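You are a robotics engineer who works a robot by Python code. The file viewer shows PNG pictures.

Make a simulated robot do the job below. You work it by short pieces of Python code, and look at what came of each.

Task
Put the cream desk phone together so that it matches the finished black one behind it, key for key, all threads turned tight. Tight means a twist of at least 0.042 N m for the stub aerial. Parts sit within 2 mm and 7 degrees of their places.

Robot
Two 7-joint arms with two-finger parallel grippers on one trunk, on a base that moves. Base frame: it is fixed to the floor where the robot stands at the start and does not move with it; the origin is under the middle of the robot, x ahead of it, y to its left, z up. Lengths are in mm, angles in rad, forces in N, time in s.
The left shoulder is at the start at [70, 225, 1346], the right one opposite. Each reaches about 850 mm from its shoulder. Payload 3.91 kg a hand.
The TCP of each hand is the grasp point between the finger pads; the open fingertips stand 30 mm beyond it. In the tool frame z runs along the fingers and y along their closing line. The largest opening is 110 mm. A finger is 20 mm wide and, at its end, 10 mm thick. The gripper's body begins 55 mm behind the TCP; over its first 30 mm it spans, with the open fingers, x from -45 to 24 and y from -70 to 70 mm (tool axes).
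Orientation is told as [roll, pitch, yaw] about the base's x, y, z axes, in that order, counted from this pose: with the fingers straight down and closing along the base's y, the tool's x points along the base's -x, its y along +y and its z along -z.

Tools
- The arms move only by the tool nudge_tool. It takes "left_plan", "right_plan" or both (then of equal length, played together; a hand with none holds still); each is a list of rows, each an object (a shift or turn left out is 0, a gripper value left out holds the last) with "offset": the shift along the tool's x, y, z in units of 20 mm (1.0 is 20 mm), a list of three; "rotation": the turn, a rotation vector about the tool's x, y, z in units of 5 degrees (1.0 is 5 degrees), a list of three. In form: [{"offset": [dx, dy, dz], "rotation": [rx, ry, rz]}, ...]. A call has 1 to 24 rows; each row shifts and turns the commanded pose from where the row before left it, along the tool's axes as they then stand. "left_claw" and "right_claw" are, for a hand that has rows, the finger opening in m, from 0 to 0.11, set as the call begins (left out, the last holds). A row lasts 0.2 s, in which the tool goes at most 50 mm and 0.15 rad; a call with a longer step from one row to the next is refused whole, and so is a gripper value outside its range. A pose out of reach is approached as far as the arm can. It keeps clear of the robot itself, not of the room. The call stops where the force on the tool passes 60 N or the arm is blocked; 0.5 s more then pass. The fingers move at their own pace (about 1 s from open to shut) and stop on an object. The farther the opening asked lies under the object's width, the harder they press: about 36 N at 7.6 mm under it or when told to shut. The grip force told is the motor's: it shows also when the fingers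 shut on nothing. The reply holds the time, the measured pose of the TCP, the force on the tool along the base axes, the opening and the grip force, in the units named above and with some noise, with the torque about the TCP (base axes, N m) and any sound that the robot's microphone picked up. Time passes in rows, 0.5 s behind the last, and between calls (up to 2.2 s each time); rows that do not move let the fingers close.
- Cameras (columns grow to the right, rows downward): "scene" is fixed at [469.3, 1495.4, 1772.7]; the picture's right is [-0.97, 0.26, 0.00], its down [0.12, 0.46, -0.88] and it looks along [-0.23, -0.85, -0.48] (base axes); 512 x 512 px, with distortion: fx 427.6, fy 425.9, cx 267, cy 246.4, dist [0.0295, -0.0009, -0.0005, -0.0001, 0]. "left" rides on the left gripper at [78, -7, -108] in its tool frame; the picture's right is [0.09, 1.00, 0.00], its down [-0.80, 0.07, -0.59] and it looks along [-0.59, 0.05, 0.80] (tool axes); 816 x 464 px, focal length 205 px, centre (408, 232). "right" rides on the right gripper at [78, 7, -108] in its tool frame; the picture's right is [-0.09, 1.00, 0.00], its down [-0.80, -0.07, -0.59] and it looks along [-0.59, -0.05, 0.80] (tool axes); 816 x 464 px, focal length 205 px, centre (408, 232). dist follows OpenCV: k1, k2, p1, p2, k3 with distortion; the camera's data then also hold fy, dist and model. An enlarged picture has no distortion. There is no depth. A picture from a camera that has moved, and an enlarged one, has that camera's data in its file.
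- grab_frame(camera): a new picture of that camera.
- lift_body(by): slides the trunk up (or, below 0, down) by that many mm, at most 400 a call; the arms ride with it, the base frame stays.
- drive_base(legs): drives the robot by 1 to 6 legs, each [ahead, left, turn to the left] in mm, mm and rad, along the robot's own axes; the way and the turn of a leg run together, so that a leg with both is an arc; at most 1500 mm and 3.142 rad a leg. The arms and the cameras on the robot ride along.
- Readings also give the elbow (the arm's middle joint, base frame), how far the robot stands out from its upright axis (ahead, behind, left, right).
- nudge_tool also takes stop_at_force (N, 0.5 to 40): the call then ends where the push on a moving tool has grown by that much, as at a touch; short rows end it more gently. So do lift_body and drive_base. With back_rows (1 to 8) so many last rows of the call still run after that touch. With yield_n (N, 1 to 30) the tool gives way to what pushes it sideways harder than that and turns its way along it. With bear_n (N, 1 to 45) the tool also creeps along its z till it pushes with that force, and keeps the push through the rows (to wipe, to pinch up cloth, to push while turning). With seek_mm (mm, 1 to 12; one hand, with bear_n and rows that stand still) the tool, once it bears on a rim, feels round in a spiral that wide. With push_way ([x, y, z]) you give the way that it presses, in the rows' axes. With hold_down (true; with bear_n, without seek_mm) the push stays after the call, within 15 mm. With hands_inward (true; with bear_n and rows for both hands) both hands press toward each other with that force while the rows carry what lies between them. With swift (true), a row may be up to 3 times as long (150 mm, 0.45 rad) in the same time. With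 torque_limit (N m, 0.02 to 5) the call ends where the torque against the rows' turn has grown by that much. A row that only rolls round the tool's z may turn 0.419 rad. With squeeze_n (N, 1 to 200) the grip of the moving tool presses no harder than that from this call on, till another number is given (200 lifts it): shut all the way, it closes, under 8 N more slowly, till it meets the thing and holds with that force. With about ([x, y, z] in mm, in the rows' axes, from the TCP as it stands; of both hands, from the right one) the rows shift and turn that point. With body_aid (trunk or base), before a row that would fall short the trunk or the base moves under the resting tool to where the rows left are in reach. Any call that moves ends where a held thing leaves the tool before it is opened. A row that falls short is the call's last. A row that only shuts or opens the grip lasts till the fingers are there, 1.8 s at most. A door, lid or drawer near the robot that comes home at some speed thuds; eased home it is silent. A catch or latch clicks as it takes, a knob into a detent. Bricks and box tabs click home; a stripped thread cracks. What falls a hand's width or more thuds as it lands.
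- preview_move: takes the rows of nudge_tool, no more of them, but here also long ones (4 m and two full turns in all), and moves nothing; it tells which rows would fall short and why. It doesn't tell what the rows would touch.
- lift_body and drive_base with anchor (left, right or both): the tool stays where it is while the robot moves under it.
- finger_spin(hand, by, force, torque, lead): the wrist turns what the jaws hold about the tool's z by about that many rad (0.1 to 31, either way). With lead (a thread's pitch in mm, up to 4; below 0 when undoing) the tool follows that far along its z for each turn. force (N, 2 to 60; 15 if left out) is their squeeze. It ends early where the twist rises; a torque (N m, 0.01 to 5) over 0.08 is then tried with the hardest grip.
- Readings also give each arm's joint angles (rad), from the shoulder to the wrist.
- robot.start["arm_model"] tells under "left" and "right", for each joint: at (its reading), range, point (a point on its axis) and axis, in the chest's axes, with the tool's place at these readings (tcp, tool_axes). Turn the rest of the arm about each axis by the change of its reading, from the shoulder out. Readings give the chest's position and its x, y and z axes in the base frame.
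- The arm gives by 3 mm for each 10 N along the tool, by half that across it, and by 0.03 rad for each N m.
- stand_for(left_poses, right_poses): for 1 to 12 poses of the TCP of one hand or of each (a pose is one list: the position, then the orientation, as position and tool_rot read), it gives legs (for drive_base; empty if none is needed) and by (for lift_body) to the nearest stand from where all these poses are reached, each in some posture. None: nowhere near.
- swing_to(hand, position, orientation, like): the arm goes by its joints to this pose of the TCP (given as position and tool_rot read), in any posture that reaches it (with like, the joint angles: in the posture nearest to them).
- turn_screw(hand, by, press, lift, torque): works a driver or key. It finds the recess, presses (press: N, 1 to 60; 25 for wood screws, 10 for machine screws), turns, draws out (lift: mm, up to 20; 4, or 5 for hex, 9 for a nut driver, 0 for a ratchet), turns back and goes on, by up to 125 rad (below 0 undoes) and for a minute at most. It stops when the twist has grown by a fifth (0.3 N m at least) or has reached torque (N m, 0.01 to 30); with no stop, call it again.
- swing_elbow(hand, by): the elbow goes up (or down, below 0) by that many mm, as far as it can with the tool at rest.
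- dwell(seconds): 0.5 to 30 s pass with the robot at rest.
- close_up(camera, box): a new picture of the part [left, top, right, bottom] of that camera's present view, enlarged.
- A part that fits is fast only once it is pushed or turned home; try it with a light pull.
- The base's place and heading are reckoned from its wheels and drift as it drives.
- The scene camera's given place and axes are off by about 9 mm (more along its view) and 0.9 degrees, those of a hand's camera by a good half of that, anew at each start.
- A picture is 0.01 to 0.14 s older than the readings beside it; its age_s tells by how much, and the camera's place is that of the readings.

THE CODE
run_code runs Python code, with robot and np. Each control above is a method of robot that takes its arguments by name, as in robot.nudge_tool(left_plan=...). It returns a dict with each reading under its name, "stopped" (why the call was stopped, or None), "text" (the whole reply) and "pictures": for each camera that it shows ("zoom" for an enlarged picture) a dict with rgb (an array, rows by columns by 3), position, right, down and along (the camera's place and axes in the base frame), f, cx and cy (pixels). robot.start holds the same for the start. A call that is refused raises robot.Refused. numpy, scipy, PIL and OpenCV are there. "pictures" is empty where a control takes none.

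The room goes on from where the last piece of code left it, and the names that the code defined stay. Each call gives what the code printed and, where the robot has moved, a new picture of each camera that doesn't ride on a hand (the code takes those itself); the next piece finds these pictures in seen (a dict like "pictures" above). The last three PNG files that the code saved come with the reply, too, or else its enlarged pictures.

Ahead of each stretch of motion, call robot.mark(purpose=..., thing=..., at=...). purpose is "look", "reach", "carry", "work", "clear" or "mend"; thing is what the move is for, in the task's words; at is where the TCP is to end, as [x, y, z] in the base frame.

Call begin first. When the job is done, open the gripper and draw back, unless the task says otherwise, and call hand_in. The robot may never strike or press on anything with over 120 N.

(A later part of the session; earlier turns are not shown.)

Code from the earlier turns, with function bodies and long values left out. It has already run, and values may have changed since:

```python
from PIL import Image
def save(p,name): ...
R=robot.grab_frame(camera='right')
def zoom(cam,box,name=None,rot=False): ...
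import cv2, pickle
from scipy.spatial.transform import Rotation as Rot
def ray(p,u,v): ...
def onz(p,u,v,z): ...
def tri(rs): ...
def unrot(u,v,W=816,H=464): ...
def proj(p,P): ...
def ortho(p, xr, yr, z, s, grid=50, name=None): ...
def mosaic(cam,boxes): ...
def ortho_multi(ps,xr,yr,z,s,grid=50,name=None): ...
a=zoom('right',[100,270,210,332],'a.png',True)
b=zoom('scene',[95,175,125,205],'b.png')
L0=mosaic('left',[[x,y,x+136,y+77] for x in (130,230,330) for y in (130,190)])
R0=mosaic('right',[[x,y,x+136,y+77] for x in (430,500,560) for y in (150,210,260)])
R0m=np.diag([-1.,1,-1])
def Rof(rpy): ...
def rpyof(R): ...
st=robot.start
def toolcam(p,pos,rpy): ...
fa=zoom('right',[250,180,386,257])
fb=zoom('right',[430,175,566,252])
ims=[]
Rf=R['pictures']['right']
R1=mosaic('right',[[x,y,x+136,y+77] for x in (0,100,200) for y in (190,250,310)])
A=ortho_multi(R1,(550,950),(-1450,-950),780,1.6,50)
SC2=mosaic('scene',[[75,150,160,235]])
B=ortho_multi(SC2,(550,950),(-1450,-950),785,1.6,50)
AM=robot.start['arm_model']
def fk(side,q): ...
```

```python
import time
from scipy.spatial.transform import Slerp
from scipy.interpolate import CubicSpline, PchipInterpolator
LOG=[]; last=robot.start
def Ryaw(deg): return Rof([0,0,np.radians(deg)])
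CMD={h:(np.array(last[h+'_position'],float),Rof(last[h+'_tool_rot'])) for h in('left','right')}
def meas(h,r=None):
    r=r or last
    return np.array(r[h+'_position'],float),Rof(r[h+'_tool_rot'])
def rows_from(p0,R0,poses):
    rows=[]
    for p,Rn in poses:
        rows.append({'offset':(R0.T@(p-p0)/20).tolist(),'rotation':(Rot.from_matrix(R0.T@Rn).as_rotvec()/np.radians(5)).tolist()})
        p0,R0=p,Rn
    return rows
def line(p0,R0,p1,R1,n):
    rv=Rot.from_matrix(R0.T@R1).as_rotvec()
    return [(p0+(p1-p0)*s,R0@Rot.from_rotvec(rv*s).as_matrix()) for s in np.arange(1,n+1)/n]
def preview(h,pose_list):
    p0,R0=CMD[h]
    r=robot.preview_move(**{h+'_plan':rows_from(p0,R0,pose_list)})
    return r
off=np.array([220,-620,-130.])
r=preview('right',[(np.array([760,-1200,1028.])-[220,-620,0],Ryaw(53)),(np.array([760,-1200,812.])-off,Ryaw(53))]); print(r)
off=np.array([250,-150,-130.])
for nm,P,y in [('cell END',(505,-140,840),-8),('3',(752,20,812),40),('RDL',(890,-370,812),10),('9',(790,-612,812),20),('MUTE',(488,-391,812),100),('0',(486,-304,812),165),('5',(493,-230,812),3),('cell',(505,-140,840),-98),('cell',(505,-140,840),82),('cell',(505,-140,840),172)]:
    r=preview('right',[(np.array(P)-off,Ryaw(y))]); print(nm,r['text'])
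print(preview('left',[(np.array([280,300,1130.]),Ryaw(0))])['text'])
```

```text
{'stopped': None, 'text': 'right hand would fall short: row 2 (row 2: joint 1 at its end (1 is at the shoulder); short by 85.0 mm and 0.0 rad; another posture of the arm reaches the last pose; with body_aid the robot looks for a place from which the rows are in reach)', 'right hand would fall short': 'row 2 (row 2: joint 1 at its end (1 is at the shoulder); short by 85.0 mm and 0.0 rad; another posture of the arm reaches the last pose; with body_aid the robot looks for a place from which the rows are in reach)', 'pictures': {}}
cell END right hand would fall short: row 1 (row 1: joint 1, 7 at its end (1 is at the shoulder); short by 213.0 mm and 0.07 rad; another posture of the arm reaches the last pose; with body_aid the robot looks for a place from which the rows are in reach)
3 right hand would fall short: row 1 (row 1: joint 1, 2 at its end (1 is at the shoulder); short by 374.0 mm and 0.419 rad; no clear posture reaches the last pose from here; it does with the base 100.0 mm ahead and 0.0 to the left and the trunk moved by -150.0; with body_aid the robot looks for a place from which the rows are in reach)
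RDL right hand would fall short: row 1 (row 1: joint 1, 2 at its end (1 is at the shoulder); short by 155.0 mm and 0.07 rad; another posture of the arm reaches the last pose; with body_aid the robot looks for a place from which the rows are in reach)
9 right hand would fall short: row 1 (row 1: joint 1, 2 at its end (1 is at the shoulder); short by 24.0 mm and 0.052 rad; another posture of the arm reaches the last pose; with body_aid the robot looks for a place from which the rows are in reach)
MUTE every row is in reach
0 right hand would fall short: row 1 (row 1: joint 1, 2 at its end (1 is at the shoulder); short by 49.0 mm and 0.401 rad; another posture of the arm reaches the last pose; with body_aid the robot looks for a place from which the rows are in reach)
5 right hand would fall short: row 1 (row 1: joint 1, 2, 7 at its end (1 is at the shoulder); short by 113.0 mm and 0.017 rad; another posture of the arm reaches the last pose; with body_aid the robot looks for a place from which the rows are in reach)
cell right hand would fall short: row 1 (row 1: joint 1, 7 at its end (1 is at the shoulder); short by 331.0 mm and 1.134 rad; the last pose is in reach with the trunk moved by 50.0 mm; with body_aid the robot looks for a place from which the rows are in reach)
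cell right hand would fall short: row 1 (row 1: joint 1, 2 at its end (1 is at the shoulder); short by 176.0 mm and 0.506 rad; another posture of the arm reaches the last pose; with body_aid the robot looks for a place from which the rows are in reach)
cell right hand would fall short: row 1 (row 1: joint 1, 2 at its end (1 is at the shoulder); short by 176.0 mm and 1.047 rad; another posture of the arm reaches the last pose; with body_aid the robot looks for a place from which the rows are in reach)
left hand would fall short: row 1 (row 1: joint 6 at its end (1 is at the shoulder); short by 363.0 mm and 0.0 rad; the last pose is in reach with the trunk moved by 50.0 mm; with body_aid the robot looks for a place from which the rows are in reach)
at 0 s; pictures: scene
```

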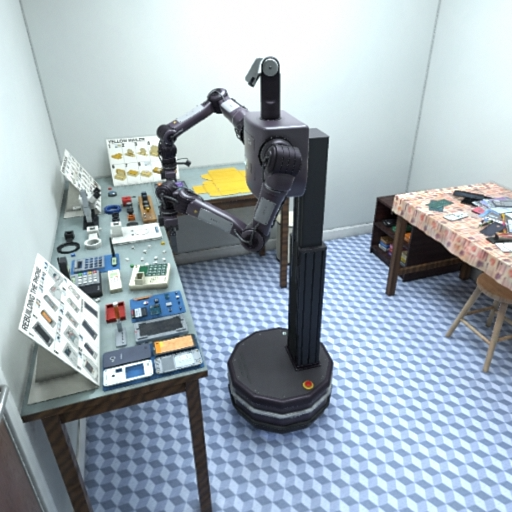

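```python
from scipy.optimize import least_squares
def rodr(a,th):
    K=np.array([[0,-a[2],a[1]],[a[2],0,-a[0]],[-a[1],a[0],0]]); return np.eye(3)+np.sin(th)*K+(1-np.cos(th))*K@K
MM={s:dict(p=np.array(AM[s]['point']),a=np.array(AM[s]['axis'])/np.linalg.norm(AM[s]['axis'],axis=1)[:,None],at=np.array(AM[s]['at']),tcp=np.array(AM[s]['tcp']),T=np.array(AM[s]['tool_axes']).T,rg=np.array(AM[s]['range'])) for s in AM}
def fkj(side,q):
    m=MM[side]; Rr=np.eye(3); t=np.zeros(3); P=[];A=[]
    for i in range(7):
        P.append(Rr@m['p'][i]+t);A.append(Rr@m['a'][i])
        Ri=rodr(m['a'][i],q[i]-m['at'][i]); t=t+Rr@(m['p'][i]-Ri@m['p'][i]); Rr=Rr@Ri
    x=Rr@m['tcp']+t; P=np.array(P);A=np.array(A)
    return x,Rr@m['T'],P,np.vstack([np.cross(A,x-P).T/300,A.T])
def ik(side,p,Rt,q0,it=60,center=0.0):
    q=np.array(q0,float); rg=MM[side]['rg']
    for k in range(it):
        x,Rr,P,J=fkj(side,q)
        e=np.r_[(p-x)/300,Rot.from_matrix(Rt@Rr.T).as_rotvec()]
        n=np.linalg.norm(e)
        if n<1e-4 and (center==0 or k>it-5): break
        if n>0.4: e*=0.4/n
        Ji=J.T@np.linalg.inv(J@J.T+1e-4*np.eye(6))
        dq=Ji@e
        if center and k<it-8:
            g=1/(q-rg[:,0]+0.05)**2-1/(rg[:,1]-q+0.05)**2
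            d=(np.eye(7)-Ji@J)@g*center
            dq+=d*min(1,0.1/(np.linalg.norm(d)+1e-9))
        q=np.clip(q+dq,rg[:,0],rg[:,1])
    x,Rr,P,J=fkj(side,q)
    ok=np.linalg.norm(p-x)<0.5 and np.linalg.norm(Rot.from_matrix(Rt@Rr.T).as_rotvec())<0.005
    return q,ok,P
rng=np.random.default_rng(0)
def sols(side,p,Rt,n=25):
    rg=MM[side]['rg']; out=[]
    for i in range(n):
        q,ok,P=ik(side,p,Rt,rng.uniform(rg[:,0],rg[:,1]),70,0.02)
        if ok and not any(np.abs(q-o[0]).max()<0.3 for o in out): out.append((q,np.minimum(q-rg[:,0],rg[:,1]-q)[:6].min(),P[3]))
    return sorted(out,key=lambda o:-o[1])
for chest in ([200,-150,1300],):
  for nm,P,y in [('cell',(505,-140,840),-8),('cell1',(568,-81,840),-8),('3',(752,20,812),40),('RDL',(890,-370,812),10),('9',(790,-612,812),20),('MUTE',(488,-391,812),100),('8',(648,-268,812),35),('plate',(865,-265,830),0)]:
    print(nm)
    for q,m,e in sols('right',np.array(P)-np.array(chest),Ryaw(y))[:4]: print('   ',q,round(m,2),np.round(e+chest))
```

```text
cell
    [-0.13  0.09 -0.73  1.86 -0.11 -1.71  0.98] 0.3 [ 243. -386. 1001.]
    [-0.05  0.14 -0.89  1.85  0.38 -1.71  0.66] 0.29 [ 263. -400. 1002.]
    [ 1.58 -0.03 -2.29  1.8  -0.86 -0.14 -2.8 ] 0.28 [ 565. -348. 1291.]
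    [ 0.25  0.16 -1.28  1.71  1.4  -1.87  0.01] 0.06 [ 347. -403. 1013.]
cell1
    [ 0.13 -0.08 -0.87  1.54  0.41 -1.7   0.6 ] 0.31 [ 318. -333. 1007.]
    [ 0.09 -0.09 -0.77  1.56  0.01 -1.69  0.89] 0.31 [ 309. -331. 1006.]
    [ 1.6  -0.22 -2.32  1.49 -0.82  0.09 -2.85] 0.19 [ 556. -293. 1297.]
    [ 1.03  0.03 -1.58  1.33 -1.4  -0.52  2.97] 0.06 [ 523. -362. 1146.]
3
RDL
9
    [ 0.77  0.33  0.28  0.49 -0.11 -1.32 -0.67] 0.46 [ 476. -474. 1112.]
MUTE
    [ 0.92  1.1  -1.7   2.02 -1.01 -0.55  0.6 ] 0.46 [ 386. -631. 1207.]
    [-0.53 -0.   -0.02  2.07  0.35 -1.54 -2.08] 0.4 [ 133. -372. 1031.]
    [-0.54 -0.05  0.07  2.08 -0.01 -1.54 -1.83] 0.36 [ 130. -360. 1033.]
8
    [ 1.27  0.46 -1.91  1.45 -1.07 -0.21  1.94] 0.4 [ 528. -489. 1213.]
    [ 0.07 -0.01 -0.35  1.56  0.39 -1.63 -0.64] 0.38 [ 305. -364. 1003.]
    [ 0.05 -0.03 -0.19  1.56 -0.31 -1.63 -0.11] 0.37 [ 302. -360. 1003.]
plate
at 0 s; pictures: none, as the robot has not moved
```

```python
qA=np.array([0.1,0.1,-0.3,1.5,0,-1.6,0])
T=[('cellEND',(505,-140,835),-8),('cellENDhi',(505,-140,880),-8),('cell1hi',(568,-81,880),-8),('3',(752,20,812),40),('RDL',(890,-370,812),10),('RDLhi',(890,-370,900),10),('9',(790,-612,812),20),('MUTE',(488,-391,812),100),('5',(493,-230,812),0),('plate',(865,-265,830),0)]
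for chest in ([280,-100,1280],[300,-100,1290],[250,-100,1250]):
    print(chest)
    for nm,P,y in T:
        q,ok,Pj=ik('right',np.array(P)-np.array(chest),Ryaw(y),qA,80,0.02); rg=MM['right']['rg']
        print('  ',nm,ok,q,round(np.minimum(q-rg[:,0],rg[:,1]-q).min(),2),np.round(Pj[3]+chest))
for chest,P in (([230,-640,1346],(760,-1200,1000)),([230,-640,1250],(760,-1200,904)),([230,-640,1250],(760,-1200,812))):
    q,ok,Pj=ik('right',np.array(P)-np.array(chest),Ryaw(53),qA,80,0.02); print(ok,q,np.round(Pj[3]+chest))
for P in ([250,300,1000],[200,330,1000],[300,330,1000],[150,400,1000]):
    q,ok,Pj=ik('left',np.array(P)-np.array([4,-2,1345]),Ryaw(0),AM['left']['at'],80,0.02); print(P,ok,q,np.round(Pj[3]),preview('left',[(np.array(P),Ryaw(0))])['text'][:150])
```

```text
[280, -100, 1280]
   cellEND True [-0.25  0.4  -0.92  2.15  0.29 -1.69  0.83] 0.32 [ 287. -424. 1004.]
   cellENDhi True [-0.23  0.39 -0.91  2.26  0.22 -1.82  0.89] 0.19 [ 294. -422. 1002.]
   cell1hi True [-0.06  0.13 -0.87  2.01  0.13 -1.88  0.9 ] 0.13 [ 341. -346.  981.]
   3 True [ 0.53 -0.31 -0.57  0.89 -0.67 -1.49  0.61] 0.09 [ 504. -219. 1047.]
   RDL True [ 0.62  0.08  0.08  0.87 -0.29 -1.49 -0.01] 0.49 [ 536. -349. 1050.]
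   RDLhi True [ 0.61  0.05  0.07  1.14  0.02 -1.75 -0.28] 0.26 [ 533. -339. 1047.]
   9 True [ 0.46  0.32  0.54  0.98 -0.31 -1.53 -0.65] 0.48 [ 487. -425. 1036.]
   MUTE True [-0.73 -0.22  0.17  2.25  0.58 -1.49 -2.6 ] 0.18 [ 166. -261. 1048.]
   5 True [-0.58  0.42 -0.6   2.23  0.49 -1.52  0.23] 0.29 [ 208. -435. 1039.]
   plate True [ 0.5  -0.05 -0.08  1.1  -0.12 -1.6   0.21] 0.35 [ 507. -306. 1028.]
[300, -100, 1290]
   cellEND True [-0.27  0.44 -0.97  2.15  0.29 -1.64  0.88] 0.36 [ 304. -436. 1020.]
   cellENDhi True [-0.23  0.46 -0.99  2.27  0.26 -1.77  0.94] 0.23 [ 315. -439. 1019.]
   cell1hi True [-0.09  0.18 -0.93  2.03  0.15 -1.84  0.93] 0.16 [ 353. -359.  993.]
   3 True [ 0.44 -0.29 -0.61  1.   -0.53 -1.51  0.5 ] 0.11 [ 501. -224. 1041.]
   RDL True [ 0.53  0.08  0.1   0.97 -0.28 -1.51 -0.02] 0.48 [ 535. -347. 1044.]
   RDLhi True [ 0.53  0.05  0.06  1.23  0.07 -1.76 -0.32] 0.25 [ 534. -338. 1042.]
   9 True [ 0.39  0.29  0.58  1.05 -0.32 -1.53 -0.67] 0.48 [ 491. -419. 1035.]
   MUTE True [-0.61 -0.35  0.68  2.2  -1.23 -1.43 -1.25] 0.05 [ 216. -231. 1046.]
   5 True [-0.64  0.45 -0.61  2.23  0.45 -1.46  0.29] 0.29 [ 216. -443. 1060.]
   plate True [ 0.42 -0.05 -0.09  1.18 -0.08 -1.61  0.18] 0.36 [ 507. -307. 1026.]
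[250, -100, 1250]
   cellEND True [-0.22  0.32 -0.83  2.17  0.23 -1.8   0.79] 0.21 [ 267. -402.  965.]
   cellENDhi True [-0.22  0.26 -0.78  2.27  0.08 -1.93  0.87] 0.07 [ 266. -387.  962.]
   cell1hi True [-0.01  0.04 -0.78  2.    0.05 -1.96  0.87] 0.04 [ 326. -320.  950.]
   3 True [ 0.72 -0.35 -0.51  0.71 -0.92 -1.44  0.82] 0.05 [ 513. -211. 1053.]
   RDL True [ 0.75  0.09  0.07  0.74 -0.25 -1.5  -0.03] 0.49 [ 535. -350. 1047.]
   RDLhi True [ 0.74  0.05  0.07  1.   -0.01 -1.75 -0.25] 0.25 [ 534. -340. 1045.]
   9 True [ 0.57  0.34  0.48  0.91 -0.28 -1.56 -0.66] 0.45 [ 481. -432. 1025.]
   MUTE True [-0.67 -0.03  0.09  2.29  0.62 -1.64 -2.46] 0.23 [ 147. -316. 1002.]
   5 True [-0.47  0.41 -0.6   2.26  0.51 -1.66  0.21] 0.25 [ 204. -432.  995.]
   plate True [ 0.62 -0.06 -0.06  1.   -0.13 -1.63  0.21] 0.35 [ 507. -304. 1020.]
True [ 0.64  0.41  0.56  1.01 -0.25 -1.77 -1.35] [ 473. -991. 1141.]
True [ 0.64  0.41  0.56  1.01 -0.25 -1.77 -1.35] [ 473. -991. 1045.]
True [ 0.63  0.46  0.5   0.73 -0.4  -1.49 -1.2 ] [  466. -1004.  1048.]
[250, 300, 1000] True [-0.63  0.22  0.1   2.5   0.65 -1.95 -0.57] [ -89.  294. -249.] left hand would fall short: row 1 (row 1: the arm would meet the robot's body; short by 349.0 mm and 0.0 rad; another posture of the arm reaches the l
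[200, 330, 1000] False [-0.82  0.41  0.1   2.51  1.2  -1.95 -0.94] [-121.  349. -203.] left hand would fall short: row 1 (row 1: the arm would meet the robot's body; short by 404.0 mm and 0.0 rad; the last pose is in reach with the trunk
[300, 330, 1000] True [-0.33 -0.1   0.38  2.35  0.06 -2.01 -0.45] [ -13.  204. -289.] left hand would fall short: row 1 (row 1: the arm would meet the robot's body; short by 352.0 mm and 0.0 rad; another posture of the arm reaches the l
[150, 400, 1000] True [-0.7  -0.14  0.62  2.5   0.82 -1.97 -1.35] [-113.  197. -240.] left hand would fall short: row 1 (row 1: the arm would meet the robot's body; short by 489.0 mm and 0.0 rad; another posture of the arm reaches the l
at 0 s; pictures: scene
```

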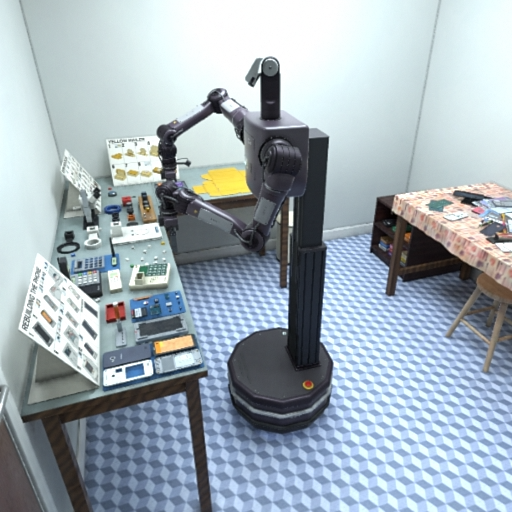

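```python
p0,R0_=CMD['left']
for P,rpy in (([330,400,1030],[0,-0.45,0]),([300,400,1030],[0,-0.5,0.3]),([300,420,1010],[-0.2,-0.4,0.4]),([330,380,1010],[0,-0.3,0.0])):
    q,ok,Pj=ik('left',np.array(P)-np.array([4,-2,1345]),Rof(rpy),AM['left']['at'],80,0.02)
    print(P,ok,q,np.round(Pj[3]),preview('left',line(p0,R0_,np.array(P,float),Rof(rpy),12))['text'][:250])
# heights of tall things from two cameras
zs=zoom('scene',[95,290,150,360],'a.png'); zr=zoom('right',[700,200,816,300],'b.png',True)
```

```text
[330, 400, 1030] True [-0.2  -0.12  0.52  2.35  0.96 -1.83 -1.43] [  24.  201. -297.] left hand would fall short: row 2, 3, 4, 5, 6, 7, 8, 9, 10, 11, 12 (row 2: the arm would meet the robot's body; short by 22.0 mm and 0.017 rad; another posture of the arm reaches the last pose; with body_aid the robot looks for a place from which the
[300, 400, 1030] True [-0.34 -0.14  0.42  2.46  1.21 -1.65 -1.33] [ -15.  194. -288.] left hand would fall short: row 9 (row 9: the arm would meet the robot's body; short by 7.0 mm and 0.017 rad; another posture of the arm reaches the last pose; with body_aid the robot looks for a place from which the rows are in reach)
[300, 420, 1010] True [-0.15 -0.2   0.7   2.31  0.99 -1.88 -1.29] [  37.  180. -296.] left hand would fall short: row 3, 5, 6, 7, 8, 9, 10, 11, 12 (row 3: the arm would meet the robot's body; short by 13.0 mm and 0.017 rad; another posture of the arm reaches the last pose; with body_aid the robot looks for a place from which the rows 
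[330, 380, 1010] True [-0.28 -0.05  0.41  2.32  0.76 -1.83 -1.11] [   0.  221. -293.] left hand would fall short: row 2, 3, 4, 5, 6, 7, 8, 9, 10, 11, 12 (row 2: the arm would meet the robot's body; short by 33.0 mm and 0.017 rad; another posture of the arm reaches the last pose; with body_aid the robot looks for a place from which the
at 0 s; pictures: scene, a.png, b.png
```

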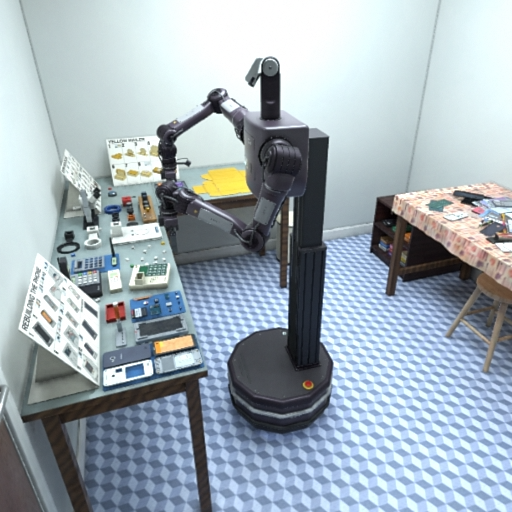

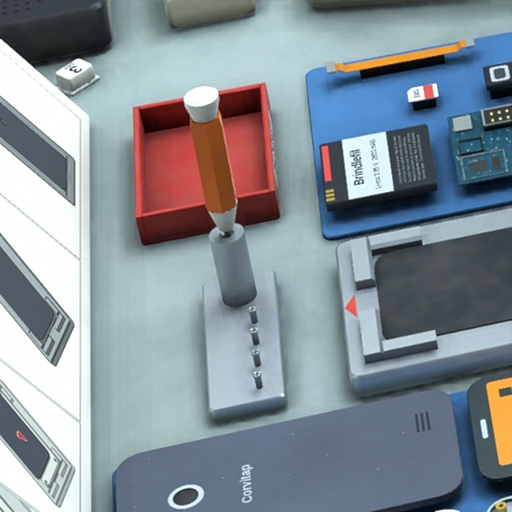

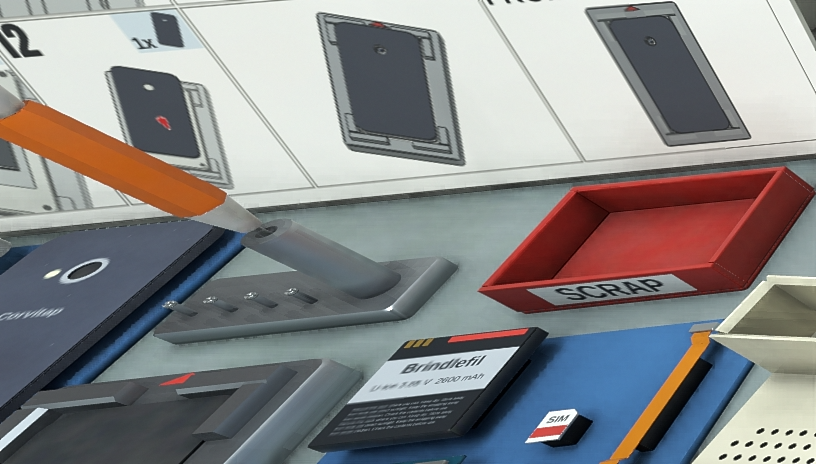

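```python
C0=np.array([4,-2,1345.])
for q in ([-0.25,0.3,0.55,2.0,0,-1.7,0],[-0.4,0.2,0.3,2.2,0,-1.7,0],[-0.45,0.2,0.45,2.25,0,-1.75,0],[-0.5,0.25,0.5,2.3,0.3,-1.8,-0.3]):
    x,Rr,P,J=fkj('left',np.array(q)); print(q,x+C0,rpyof(Rr),P[3]+C0)
# keep first-view mosaics of the right camera for calibration
def grab_tiles(cam,x0=130,x1=690,y0=0,y1=262,w=204):
    h=w*464/816; out=[]
    for y in np.arange(y0,y1-5,h-6):
        for x in np.arange(x0,x1-10,w-10):
            xx=min(x,816-w); out.append(zoom(cam,[int(xx),int(y),int(xx+w),int(y+h)]))
    return out
V0=dict(r=robot.start,tiles=grab_tiles('right',100,816,110,330))
FING110=dict(r=robot.start,tiles=[fa,fb])
print(len(V0['tiles']))
Image.fromarray(V0['tiles'][1]['rgb']).save('a.png')
```

```text
[-0.25, 0.3, 0.55, 2.0, 0, -1.7, 0] [343.95 534.15 996.06] [ 0.39 -0.22  0.41] [  16.88  324.05 1065.59]
[-0.4, 0.2, 0.3, 2.2, 0, -1.7, 0] [341.02 398.8  969.19] [ 0.29 -0.16  0.16] [ -25.95  290.8  1067.27]
[-0.45, 0.2, 0.45, 2.25, 0, -1.75, 0] [304.07 448.13 992.45] [ 0.36 -0.15  0.29] [ -40.45  293.55 1073.36]
[-0.5, 0.25, 0.5, 2.3, 0.3, -1.8, -0.3] [ 278.92  475.24 1018.57] [ 0.37 -0.14  0.28] [ -52.38  308.95 1082.89]
8
at 0 s; pictures: a.png
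```

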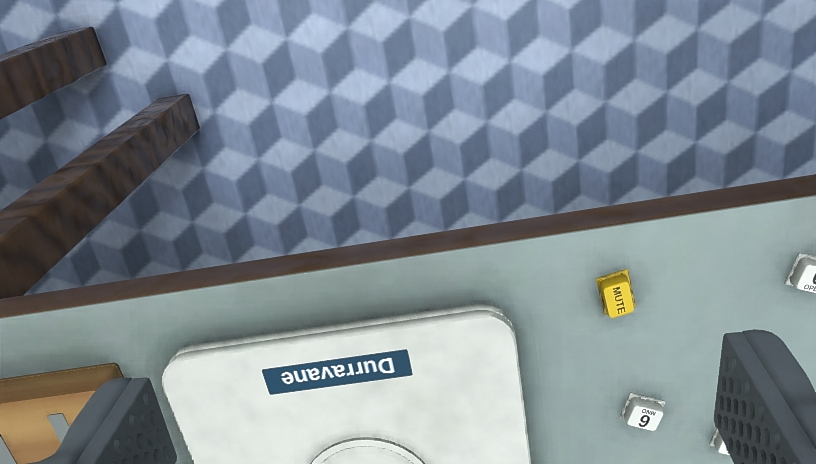

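```python
qL=np.array([-0.5,0.25,0.5,2.3,0.3,-1.8,-0.3]); xL,RL,_,_=fkj('left',qL)
qR,ok,_=ik('right',np.array([520,-555,1000])-C0,Ryaw(53),qA,80,0.02); print(qR,ok)
for side,q1 in(('left',qL),('right',qR)):
    for s in np.linspace(0,1,7):
        x,Rr,P,_=fkj(side,MM[side]['at']*(1-s)+q1*s); print(side,np.round(x+C0),Rr[:,2],np.round(P[3]+C0))
```

```text
[ 0.58  0.37  0.56  1.12 -0.15 -1.81 -1.44] True
left [ 441.    1. 1008.] [ 0.01 -0.   -1.  ] [ 157.  178. 1061.]
left [438.  74. 982.] [-0.02 -0.05 -1.  ] [ 124.  200. 1050.]
left [423. 155. 961.] [-0.02 -0.05 -1.  ] [  88.  222. 1045.]
left [397. 240. 951.] [-0.01  0.   -1.  ] [  51.  244. 1045.]
left [361. 326. 955.] [ 0.01  0.09 -1.  ] [  15.  266. 1052.]
left [320. 406. 978.] [ 0.02  0.22 -0.97] [ -20.  288. 1065.]
left [ 279.  475. 1019.] [ 0.02  0.38 -0.92] [ -52.  309. 1083.]
right [ 408. -455. 1032.] [ 0.01 -0.   -1.  ] [ 149. -506. 1414.]
right [ 509. -536. 1097.] [ 0.48 -0.15 -0.86] [ 100. -523. 1364.]
right [ 542. -637. 1164.] [ 0.67 -0.41 -0.62] [  76. -521. 1297.]
right [ 519. -722. 1180.] [ 0.56 -0.65 -0.52] [  82. -500. 1227.]
right [ 485. -749. 1129.] [ 0.32 -0.69 -0.65] [ 117. -462. 1168.]
right [ 483. -691. 1048.] [ 0.13 -0.45 -0.88] [ 172. -409. 1132.]
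right [ 520. -555. 1000.] [-0.  0. -1.] [ 236. -344. 1126.]
at 0 s; pictures: none, as the robot has not moved
```

```python
def upd(r,hands=()):
    global last
    last=r; LOG.append({k:v for k,v in r.items() if k!='pictures'})
    for h in hands: CMD[h]=meas(h)
    return r
robot.mark(purpose='clear',thing='left hand away from the cream desk phone',at=[float(v) for v in xL+C0])
r=upd(robot.swing_to(hand='left',position=(xL+C0).tolist(),orientation=rpyof(RL).tolist(),like=qL.tolist()),['left'])
print(r['text'])
robot.mark(purpose='reach',thing='END key',at=[760,-1200,812])
r=upd(robot.swing_to(hand='right',position=[520,-555,1000],orientation=[0,0,float(np.radians(53))],like=qR.tolist()),['right'])
print(r['text'])
g=robot.grab_frame(camera='right')['pictures']['right']; Image.fromarray(g['rgb'][::-1,::-1]).save('a.png')
q=toolcam(g,r['right_position'],r['right_tool_rot']); print({k:np.round(q[k],4).tolist() for k in ('position','right','down','along')})
```

```text
Traceback (most recent call last):
  File "code17", line 8, in <module>
    r=upd(robot.swing_to(hand='left',position=(xL+C0).tolist(),orientation=rpyof(RL).tolist(),like=qL.tolist()),['left'])
          ~~~~~~~~~~~~~~^^^^^^^^^^^^^^^^^^^^^^^^^^^^^^^^^^^^^^^^^^^^^^^^^^^^^^^^^^^^^^^^^^^^^^^^^^^^^^^^^^^^^^^
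Refused: it found no way there; nothing moved
at 0 s; pictures: scene
```

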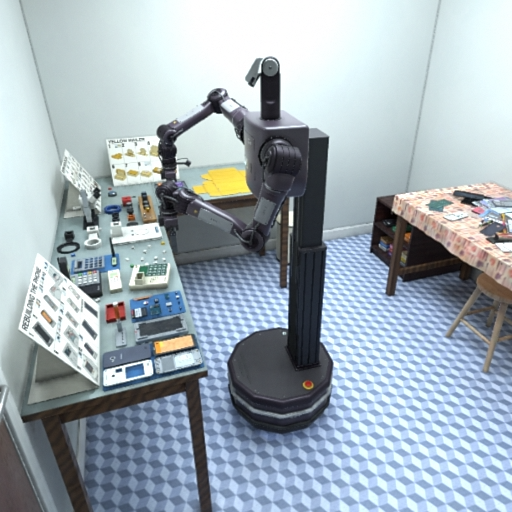

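```python
p0,R0_=CMD['left']
def qpath(side,qs,n):
    cs=CubicSpline(np.linspace(0,1,len(qs)),np.array(qs),bc_type='natural')
    out=[]
    for s in np.arange(1,n+1)/n:
        x,Rr,_,_=fkj(side,cs(s)); out.append((x+C0,Rr))
    return out
q0=MM['left']['at']
for qm,qe in (([-0.05,0.1,0,2.05,0.15,-1.8,0.1],qL),([0,0.05,0,2.0,0.15,-1.75,0.1],[-0.4,0.2,0.5,2.25,0.3,-1.7,-0.3]),([0,0.05,0,2.0,0.15,-1.75,0.1],[-0.35,0.2,0.55,2.2,0.3,-1.65,-0.3])):
    pl=qpath('left',[q0,qm,qe],16)
    print(np.round(pl[7][0]),np.round(pl[-1][0]),rpyof(pl[-1][1]),min(p[2] for p,_ in pl),preview('left',pl)['text'][:200])
```

```text
[449. 263. 993.] [ 279.  475. 1019.] [ 0.37 -0.14  0.28] 991.9502005027077 left hand would fall short: row 7, 8, 9, 10, 11, 12, 13, 14, 15, 16 (row 7: the arm would meet the robot's body; short by 24.0 mm and 0.035 rad; another posture of the arm reaches the last pose; with 
[473. 249. 994.] [ 315.  481. 1018.] [ 0.33 -0.27  0.31] 991.8983458810039 left hand would fall short: row 12, 13, 14, 15, 16 (row 12: the arm would meet the robot's body; short by 20.0 mm and 0.035 rad; another posture of the arm reaches the last pose; with body_aid the rob
[473. 249. 994.] [ 324.  508. 1023.] [ 0.34 -0.33  0.36] 992.7430417125188 every row is in reach
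at 0 s; pictures: scene
```

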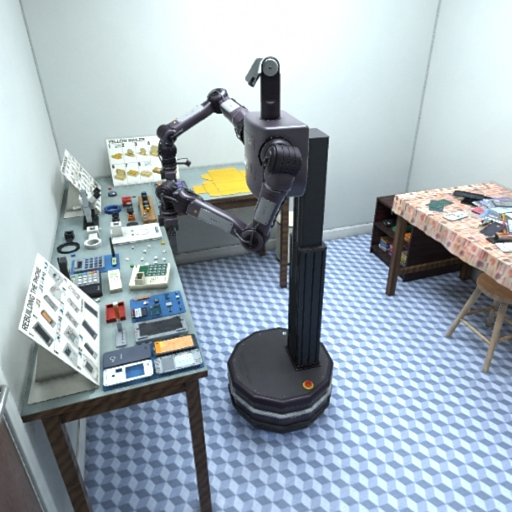

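```python
def run(h,poses,claw=None,**kw):
    p0,R0=CMD[h]; args={h+'_plan':rows_from(p0,R0,poses)}
    if claw is not None: args[h+'_claw']=claw/1000
    r=upd(robot.nudge_tool(**args,**kw))
    CMD[h]=poses[-1] if not r['stopped'] else meas(h)
    p,Rm=meas(h)
    print(h,'pos',p,'err',p-poses[-1][0],'rot err',Rot.from_matrix(Rm@poses[-1][1].T).as_rotvec()*1000,'F',r[h+'_force'],'w',r[h+'_width'],'gf',r[h+'_finger_force'],'stop',r['stopped'],'t',r['t'])
    return r
print(max(np.linalg.norm(a[0]-b[0]) for a,b in zip(pl[:-1],pl[1:])))
robot.mark(purpose='clear',thing='left hand away from the cream desk phone',at=pl[-1][0].tolist())
r=run('left',pl); print(r['text'])
robot.mark(purpose='reach',thing='END key',at=[760,-1200,812])
r=upd(robot.swing_to(hand='right',position=[520,-555,1000],orientation=[0,0,float(np.radians(53))],like=qR.tolist()),['right'])
print(r['text'])
g=robot.grab_frame(camera='right')['pictures']['right']; Image.fromarray(g['rgb'][::-1,::-1]).save('a.png')
q=toolcam(g,r['right_position'],r['right_tool_rot']); print({k:np.round(q[k],4).tolist() for k in ('position','right','down','along')})
```

```text
38.80874487085512
left pos [ 445.5    3.3 1005.9] err [ 121.29 -505.05  -16.83] rot err [-394.02  249.76 -401.08] F [0.5, -0.9, 0.4] w 109.7 gf 0.1 stop stopped in row 2 (left hand): the arm was blocked (arm near the robot's body); the commanded pose is now the measured one t 0.8
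t: 0.8
left_position: [445.5, 3.3, 1005.9]
left_tool_rot: [-0.005, -0.008, 0.007]
left_force: [0.5, -0.9, 0.4]
left_torque: [0.02, 0.01, 0.01]
left_width: 109.7
left_finger_force: 0.1
left_joint angles: [0.23, -0.119, -0.532, 1.756, 0.044, -2.0, 0.511]
left_elbow: [154.3, 180.9, 1059.5]
right_position: [409.8, -456.5, 1027.0]
right_tool_rot: [0.003, 0.002, 0.001]
right_force: [0.5, 0.0, 0.2]
right_torque: [0.0, -0.03, 0.0]
right_width: 110.0
right_finger_force: 0.0
right_joint angles: [-0.689, 1.901, 0.302, 1.775, -1.115, 0.168, 1.976]
right_elbow: [151.9, -506.9, 1413.9]
left joints allow a turn about the tool's z of: [0.0, -2.618]
trunk travel left (down, up): [-841.0, 99.0]
robot x, y, heading: [1.8, -0.9, 0.001]
stands out: [495.0, 265.0, 282.0, 582.0]
chest position: [4.6, -3.9, 1345.7]
chest axes: [[1.0, 0.0, -0.0034], [0.0, 1.0, 0.0028], [0.0034, -0.0028, 1.0]]
stops so far: 1
stopped in row 2 (left hand): the arm was blocked (arm near the robot's body); the commanded pose is now the measured one
t: 5.9
left_position: [446.6, 4.1, 1005.3]
left_tool_rot: [-0.009, -0.006, 0.007]
left_force: [-0.6, -0.3, 0.9]
left_torque: [0.01, 0.01, -0.02]
left_width: 109.7
left_finger_force: 0.0
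left_joint angles: [0.229, -0.117, -0.534, 1.759, 0.044, -2.002, 0.513]
left_elbow: [154.7, 179.6, 1060.0]
right_position: [520.6, -555.1, 1001.2]
right_tool_rot: [-0.001, 0.004, 0.921]
right_force: [-0.1, 0.0, -0.7]
right_torque: [0.0, 0.01, 0.02]
right_width: 110.0
right_finger_force: 0.0
right_joint angles: [0.581, 0.361, 0.613, 1.15, -0.312, -1.827, -1.314]
right_elbow: [237.7, -342.8, 1125.2]
trunk travel left (down, up): [-841.0, 99.0]
robot x, y, heading: [1.8, -0.9, 0.001]
stands out: [582.0, 265.0, 283.0, 638.0]
chest position: [5.4, -2.4, 1346.5]
chest axes: [[1.0, 0.0, -0.0037], [0.0, 1.0, 0.0019], [0.0037, -0.0019, 1.0]]
stops so far: 1
{'position': [78.2339, 6.0822, -108.1941], 'right': [-0.0883, 0.9961, -0.0026], 'down': [-0.8017, -0.0726, -0.5932], 'along': [-0.5911, -0.0502, 0.805]}
at 6 s; pictures: scene, a.png
```

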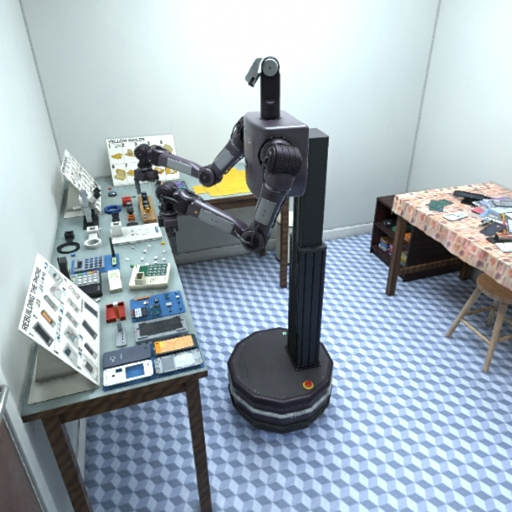

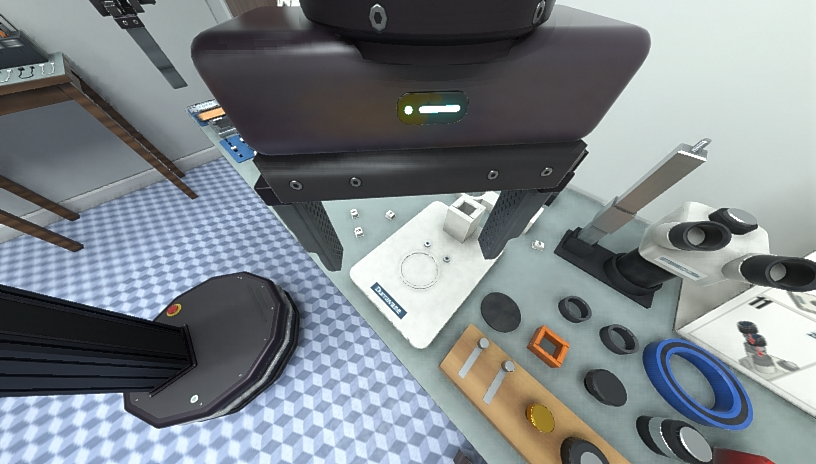

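```python
V1=dict(r=last,tiles=grab_tiles('right',0,816,130,460)); g1=robot.grab_frame(camera='right')['pictures']['right']
CMD['left']=meas('left'); q0=np.array(last['left_joint angles'])
cands=[[-0.2,0.35,0.3,2.1,0,-1.7,0],[-0.3,0.3,0.4,2.2,0.1,-1.65,0],[-0.1,0.4,0.3,2.0,0,-1.6,0.2]]
for qe in cands:
    qe=np.array(qe)
    zs=[fkj('left',q0*(1-s)+qe*s)[0]+C0 for s in np.linspace(0,1,9)]
    print(qe,np.round(zs[-1]),rpyof(fkj('left',qe)[1]),'min z',min(z[2] for z in zs))
for qe in ([-0.35,0.35,0.5,2.3,0.2,-1.5,0],[-0.3,0.45,0.35,2.3,0.1,-1.5,0.1],[-0.2,0.45,0.3,2.25,0.1,-1.6,0.1]):
    qe=np.array(qe)
    zs=[fkj('left',q0*(1-s)+qe*s)[0]+C0 for s in np.linspace(0,1,9)]
    print(qe,np.round(zs[-1]),rpyof(fkj('left',qe)[1]),'min z',min(z[2] for z in zs))
```

```text
Traceback (most recent call last):
  File "code20", line 2, in <module>
    V1=dict(r=last,tiles=grab_tiles('right',0,816,130,460)); g1=robot.grab_frame(camera='right')['pictures']['right']
                         ~~~~~~~~~~^^^^^^^^^^^^^^^^^^^^^^^
  File "code15", line 10, in grab_tiles
    xx=min(x,816-w); out.append(zoom(cam,[int(xx),int(y),int(xx+w),int(y+h)]))
                                ~~~~^^^^^^^^^^^^^^^^^^^^^^^^^^^^^^^^^^^^^^^^^
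  File "code2", line 3, in zoom
    r=robot.close_up(camera=cam,box=list(box)); p=r['pictures']['zoom']
Refused: 466 is not a number from 0 to 464
at 6 s; pictures: 107_zoom.png, 108_zoom.png, 109_zoom.png
```

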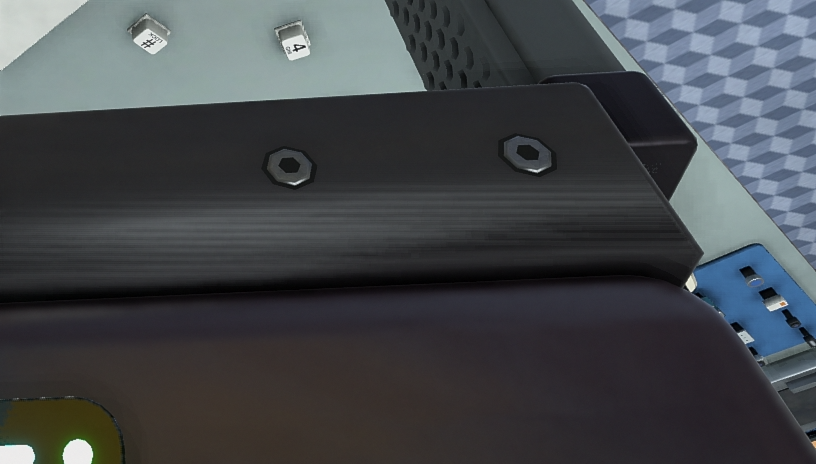

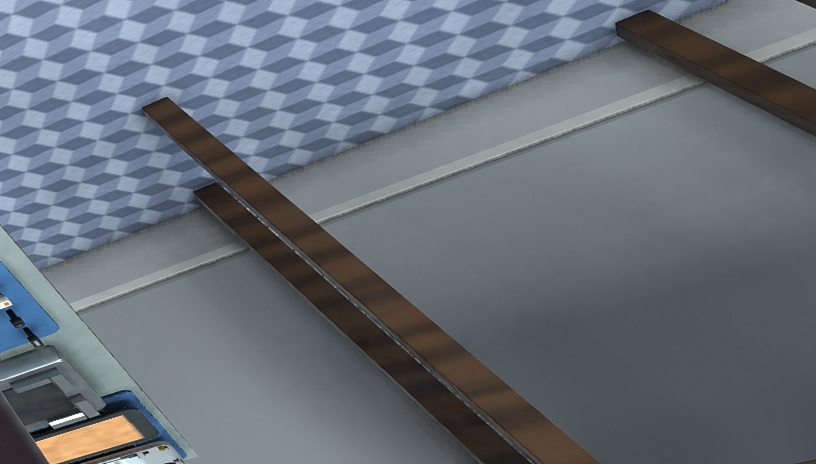

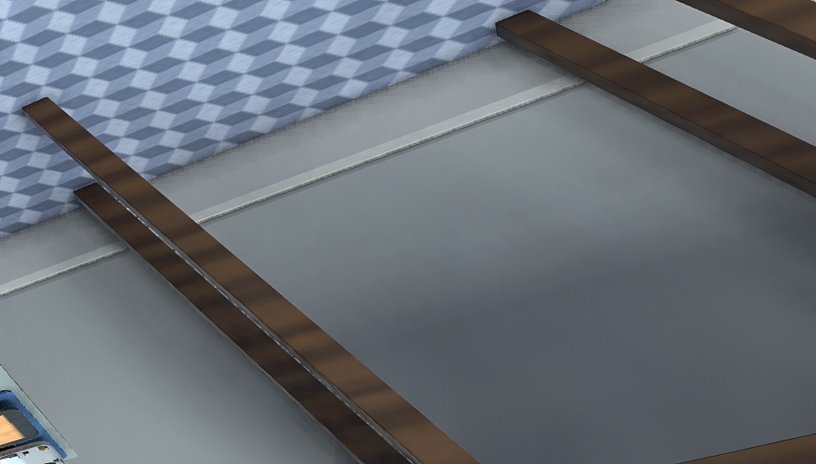

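```python
def bigview(cam,box=(0,0,816,464),k=4):
    # stitched k-times picture of a part of a hand camera's view
    x0,y0,x1,y1=box; w=816/k; h=464/k
    W=int((x1-x0)*k);H=int((y1-y0)*k); out=np.zeros((H,W,3),np.uint8); base=None
    nx=int(np.ceil((x1-x0-4)/(w-4)));ny=int(np.ceil((y1-y0-4)/(h-4)))
    for y in np.linspace(y0,max(y0,y1-h),ny):
        for x in np.linspace(x0,max(x0,x1-w),nx):
            xx=min(int(round(x)),int(816-w));yy=min(int(round(y)),int(464-h))
            p=zoom(cam,[xx,yy,int(xx+w),int(yy+h)])
            if base is None: base={kk:v for kk,v in p.items() if kk!='rgb'}; base.update(f=204.8*k,cx=(408-x0)*k,cy=(232-y0)*k)
            s=p['f']/base['f']
            M=np.array([[s,0,p['cx']-0.5-s*(base['cx']-0.5)],[0,s,p['cy']-0.5-s*(base['cy']-0.5)]])
            im=cv2.warpAffine(p['rgb'],M,(W,H),flags=cv2.INTER_LINEAR|cv2.WARP_INVERSE_MAP)
            m=cv2.warpAffine(np.pad(np.full((460,812),255,np.uint8),2),M,(W,H),flags=cv2.INTER_NEAREST|cv2.WARP_INVERSE_MAP)>0
            out[m]=im[m]
    base['rgb']=out; base['cam']=cam; base['read']=LOG[-1] if LOG else None
    return base
t0=time.time(); V1=bigview('right',(0,0,816,300)); print(time.time()-t0,V1['position'],V1['right'].tolist(),V1['along'].tolist())
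Image.fromarray(V1['rgb'][::-1,::-1][:,1000:3264]).resize((1358,720)).save('a.png')
CMD['left']=meas('left'); q0=np.array(last['left_joint angles'])
for qe in ([-0.2,0.35,0.3,2.1,0,-1.7,0],[-0.3,0.3,0.4,2.2,0.1,-1.65,0],[-0.35,0.35,0.5,2.3,0.2,-1.5,0],[-0.3,0.45,0.35,2.3,0.1,-1.5,0.1],[-0.2,0.45,0.3,2.25,0.1,-1.6,0.1]):
    qe=np.array(qe)
    zs=[fkj('left',q0*(1-s)+qe*s)[0]+C0 for s in np.linspace(0,1,9)]
    print(qe,np.round(zs[-1]),rpyof(fkj('left',qe)[1]),'min z',min(z[2] for z in zs))
```

```text
7.14410662651062 [ 468.6 -613.3 1109.7] [-0.7397, 0.673, 0.0013] [0.3963, 0.4372, -0.8073]
[-0.2   0.35  0.3   2.1   0.   -1.7   0.  ] [ 409.  447. 1022.] [ 0.4  -0.28  0.13] min z 967.476759185104
[-0.3   0.3   0.4   2.2   0.1  -1.65  0.  ] [ 379.  466. 1036.] [ 0.36 -0.39  0.27] min z 968.9530601561212
[-0.35  0.35  0.5   2.3   0.2  -1.5   0.  ] [ 382.  508. 1105.] [ 0.44 -0.66  0.3 ] min z 979.1984395020743
[-0.3   0.45  0.35  2.3   0.1  -1.5   0.1 ] [ 425.  458. 1112.] [ 0.5  -0.66  0.09] min z 983.4019163236982
[-0.2   0.45  0.3   2.25  0.1  -1.6   0.1 ] [ 437.  450. 1109.] [ 0.45 -0.6   0.15] min z 989.547828794153
at 6 s; pictures: a.png
```

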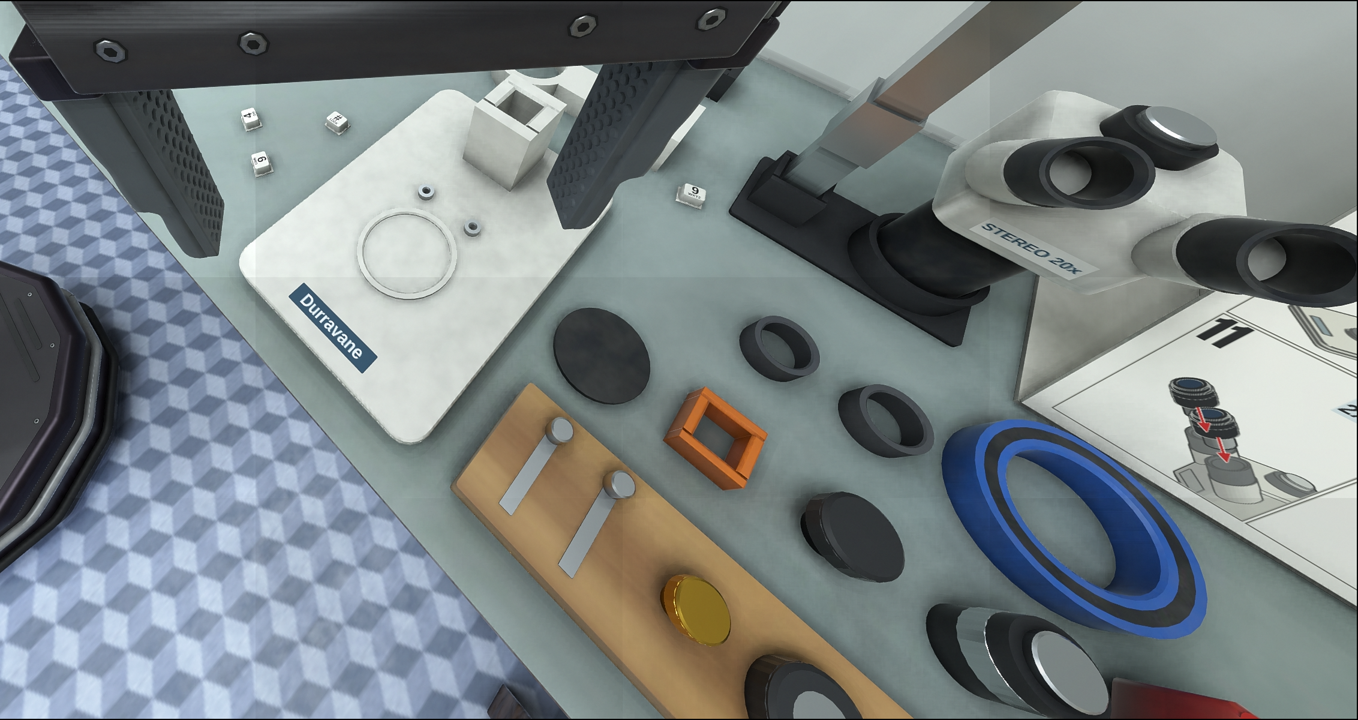

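```python
qe=np.array([-0.35,0.35,0.5,2.3,0.2,-1.5,0]); xL,RL,_,_=fkj('left',qe)
robot.mark(purpose='clear',thing='left hand away from the cream desk phone',at=(xL+C0).tolist())
try:
    r=upd(robot.swing_to(hand='left',position=(xL+C0).tolist(),orientation=rpyof(RL).tolist(),like=qe.tolist()),['left'])
    print(r['text'])
    g=robot.grab_frame(camera='right')['pictures']['right']; print(g['position'],g['right'].tolist(),g['along'].tolist())
except robot.Refused as e: print('refused',e)
```

```text
t: 8.9
left_position: [381.5, 507.8, 1105.0]
left_tool_rot: [0.442, -0.653, 0.293]
left_force: [-0.4, -0.3, 0.4]
left_torque: [0.0, 0.04, 0.03]
left_width: 109.7
left_finger_force: 0.0
left_joint angles: [-0.344, 0.318, 0.518, 2.307, 0.19, -1.496, -0.026]
left_elbow: [-9.2, 327.1, 1075.5]
right_position: [519.2, -556.1, 1000.0]
right_tool_rot: [-0.001, 0.004, 0.921]
right_force: [0.0, 0.1, -0.2]
right_torque: [0.01, -0.01, -0.01]
right_width: 110.0
right_finger_force: 0.0
right_joint angles: [0.585, 0.365, 0.611, 1.138, -0.312, -1.822, -1.314]
right_elbow: [235.4, -344.1, 1125.3]
trunk travel left (down, up): [-841.0, 99.0]
robot x, y, heading: [1.8, -0.9, 0.001]
stands out: [582.0, 265.0, 579.0, 638.0]
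chest position: [3.7, -0.1, 1346.2]
chest axes: [[1.0, 0.0, -0.003], [0.0, 1.0, 0.0005], [0.003, -0.0005, 1.0]]
stops so far: 1
[ 469.7 -613.  1109.6] [-0.74, 0.6725, -0.0004] [0.3959, 0.4352, -0.8086]
at 9 s; pictures: scene
```

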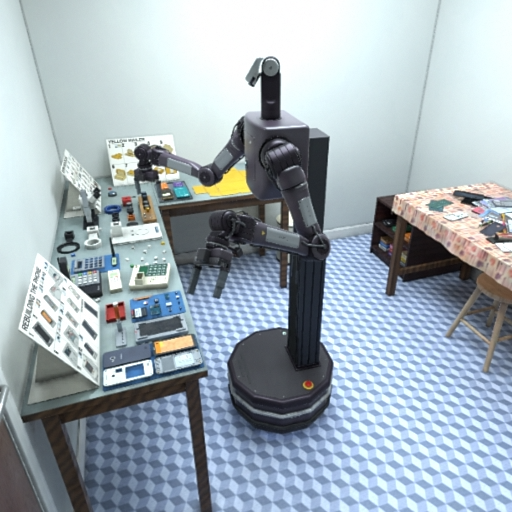

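```python
V1b=bigview('right',(0,0,816,300))
print(V1b['position'],V1['position'])
def camR(p): return np.array([p['right'],p['down'],p['along']]).T
print('given rel rot (cam axes, mrad)',Rot.from_matrix(camR(V1).T@camR(V1b)).as_rotvec()*1000)
ga=cv2.cvtColor(V1['rgb'],cv2.COLOR_RGB2GRAY);gb=cv2.cvtColor(V1b['rgb'],cv2.COLOR_RGB2GRAY)
pts=cv2.goodFeaturesToTrack(ga,300,0.05,20)
nx,stt,err=cv2.calcOpticalFlowPyrLK(ga,gb,pts,None)
res=[]
for a,b in zip(pts[:,0],nx[:,0]):
    if a[1]<800 and a[0]<1700:
        P=onz(V1,a[0]+.5,a[1]+.5,790); res.append(np.r_[a,b-a,proj(V1b,P)-0.5-a])
res=np.array(res); print(len(res)); print(res[::12])
```

```text
[ 469.7 -613.  1109.6] [ 468.6 -613.3 1109.7]
given rel rot (cam axes, mrad) [ 2.21 -1.04 -1.41]
92
[[   3.    696.      0.04   -3.29    3.74   -2.18]
 [1688.    620.     -0.78   -1.08    3.     -0.4 ]
 [ 270.    516.     -2.08   -1.49    3.88   -1.97]
 [ 606.     92.     -2.01   -2.44    4.86   -1.77]
 [1016.      3.     -1.22   -0.1     4.59   -1.6 ]
 [ 177.    705.     -1.96   -1.78    3.29   -1.97]
 [1036.    415.     -1.46   -1.61    3.25   -1.37]
 [1693.    560.     -0.05   -0.5     3.15   -0.54]]
at 9 s; pictures: 140_zoom.png, 141_zoom.png, 142_zoom.png
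```

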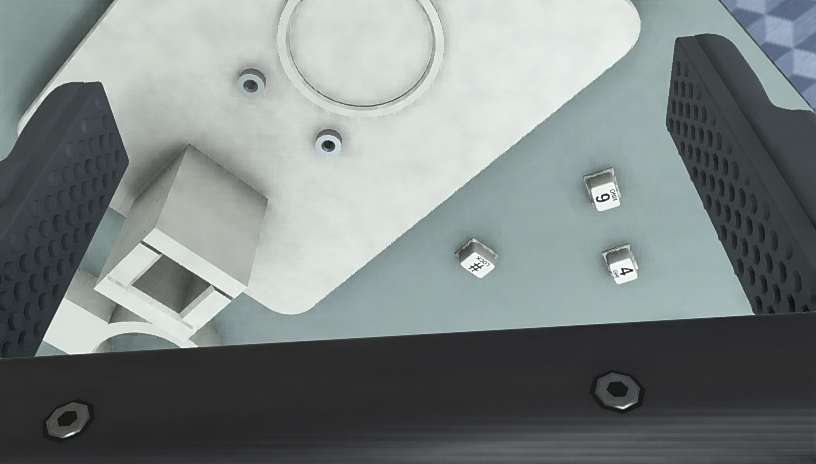

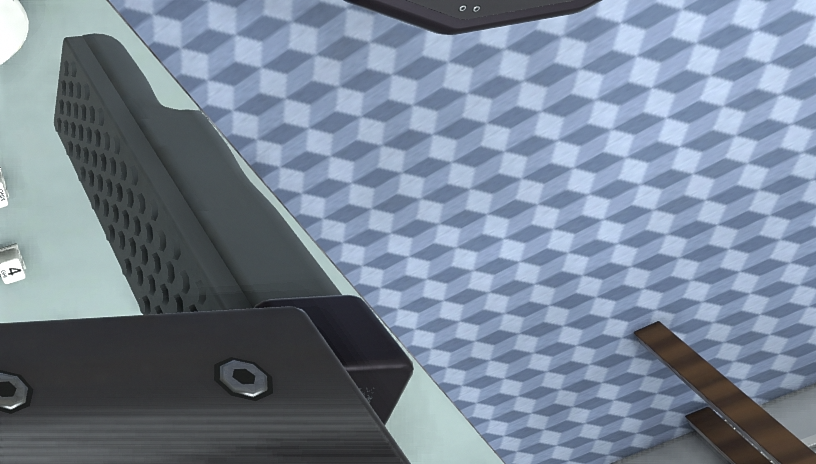

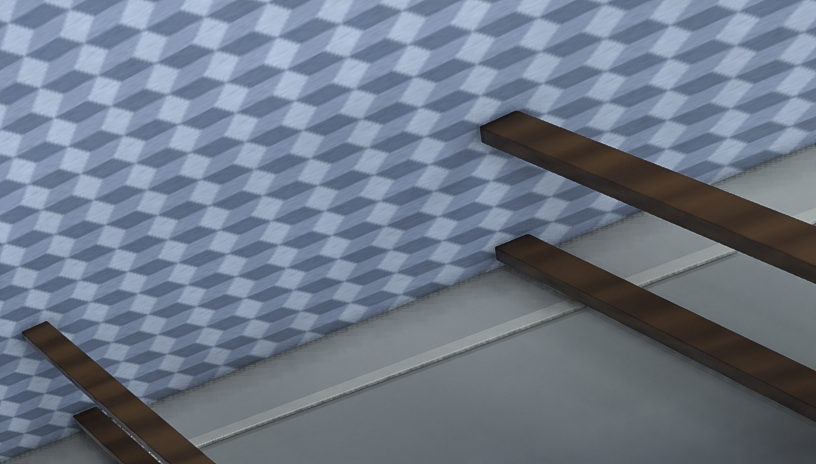

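```python
t=V0['tiles'][1]
for uv in ((95,28),(106,63),(165,97),(190,95),(200,130)): print(uv,onz(t,*uv,0))
def blank(): Image.fromarray(np.zeros((8,8,3),np.uint8)).save('a.png')
s=zoom('scene',[150,200,330,380],'b.png')
A=ortho(V1b,(100,700),(-1150,-550),0,1.0,100,'a.png')
print(onz(V1b,3264-(1000+510/0.6),1200-700/0.6,0))
```

```text
(95, 28) [ 435.06 -898.79    0.  ]
(106, 63) [ 473.53 -898.49    0.  ]
(165, 97) [ 518.04 -836.95    0.  ]
(190, 95) [ 518.57 -804.6     0.  ]
(200, 130) [ 560.66 -803.34    0.  ]
[ 468.96 -916.98    0.  ]
at 9 s; pictures: b.png, a.png
```

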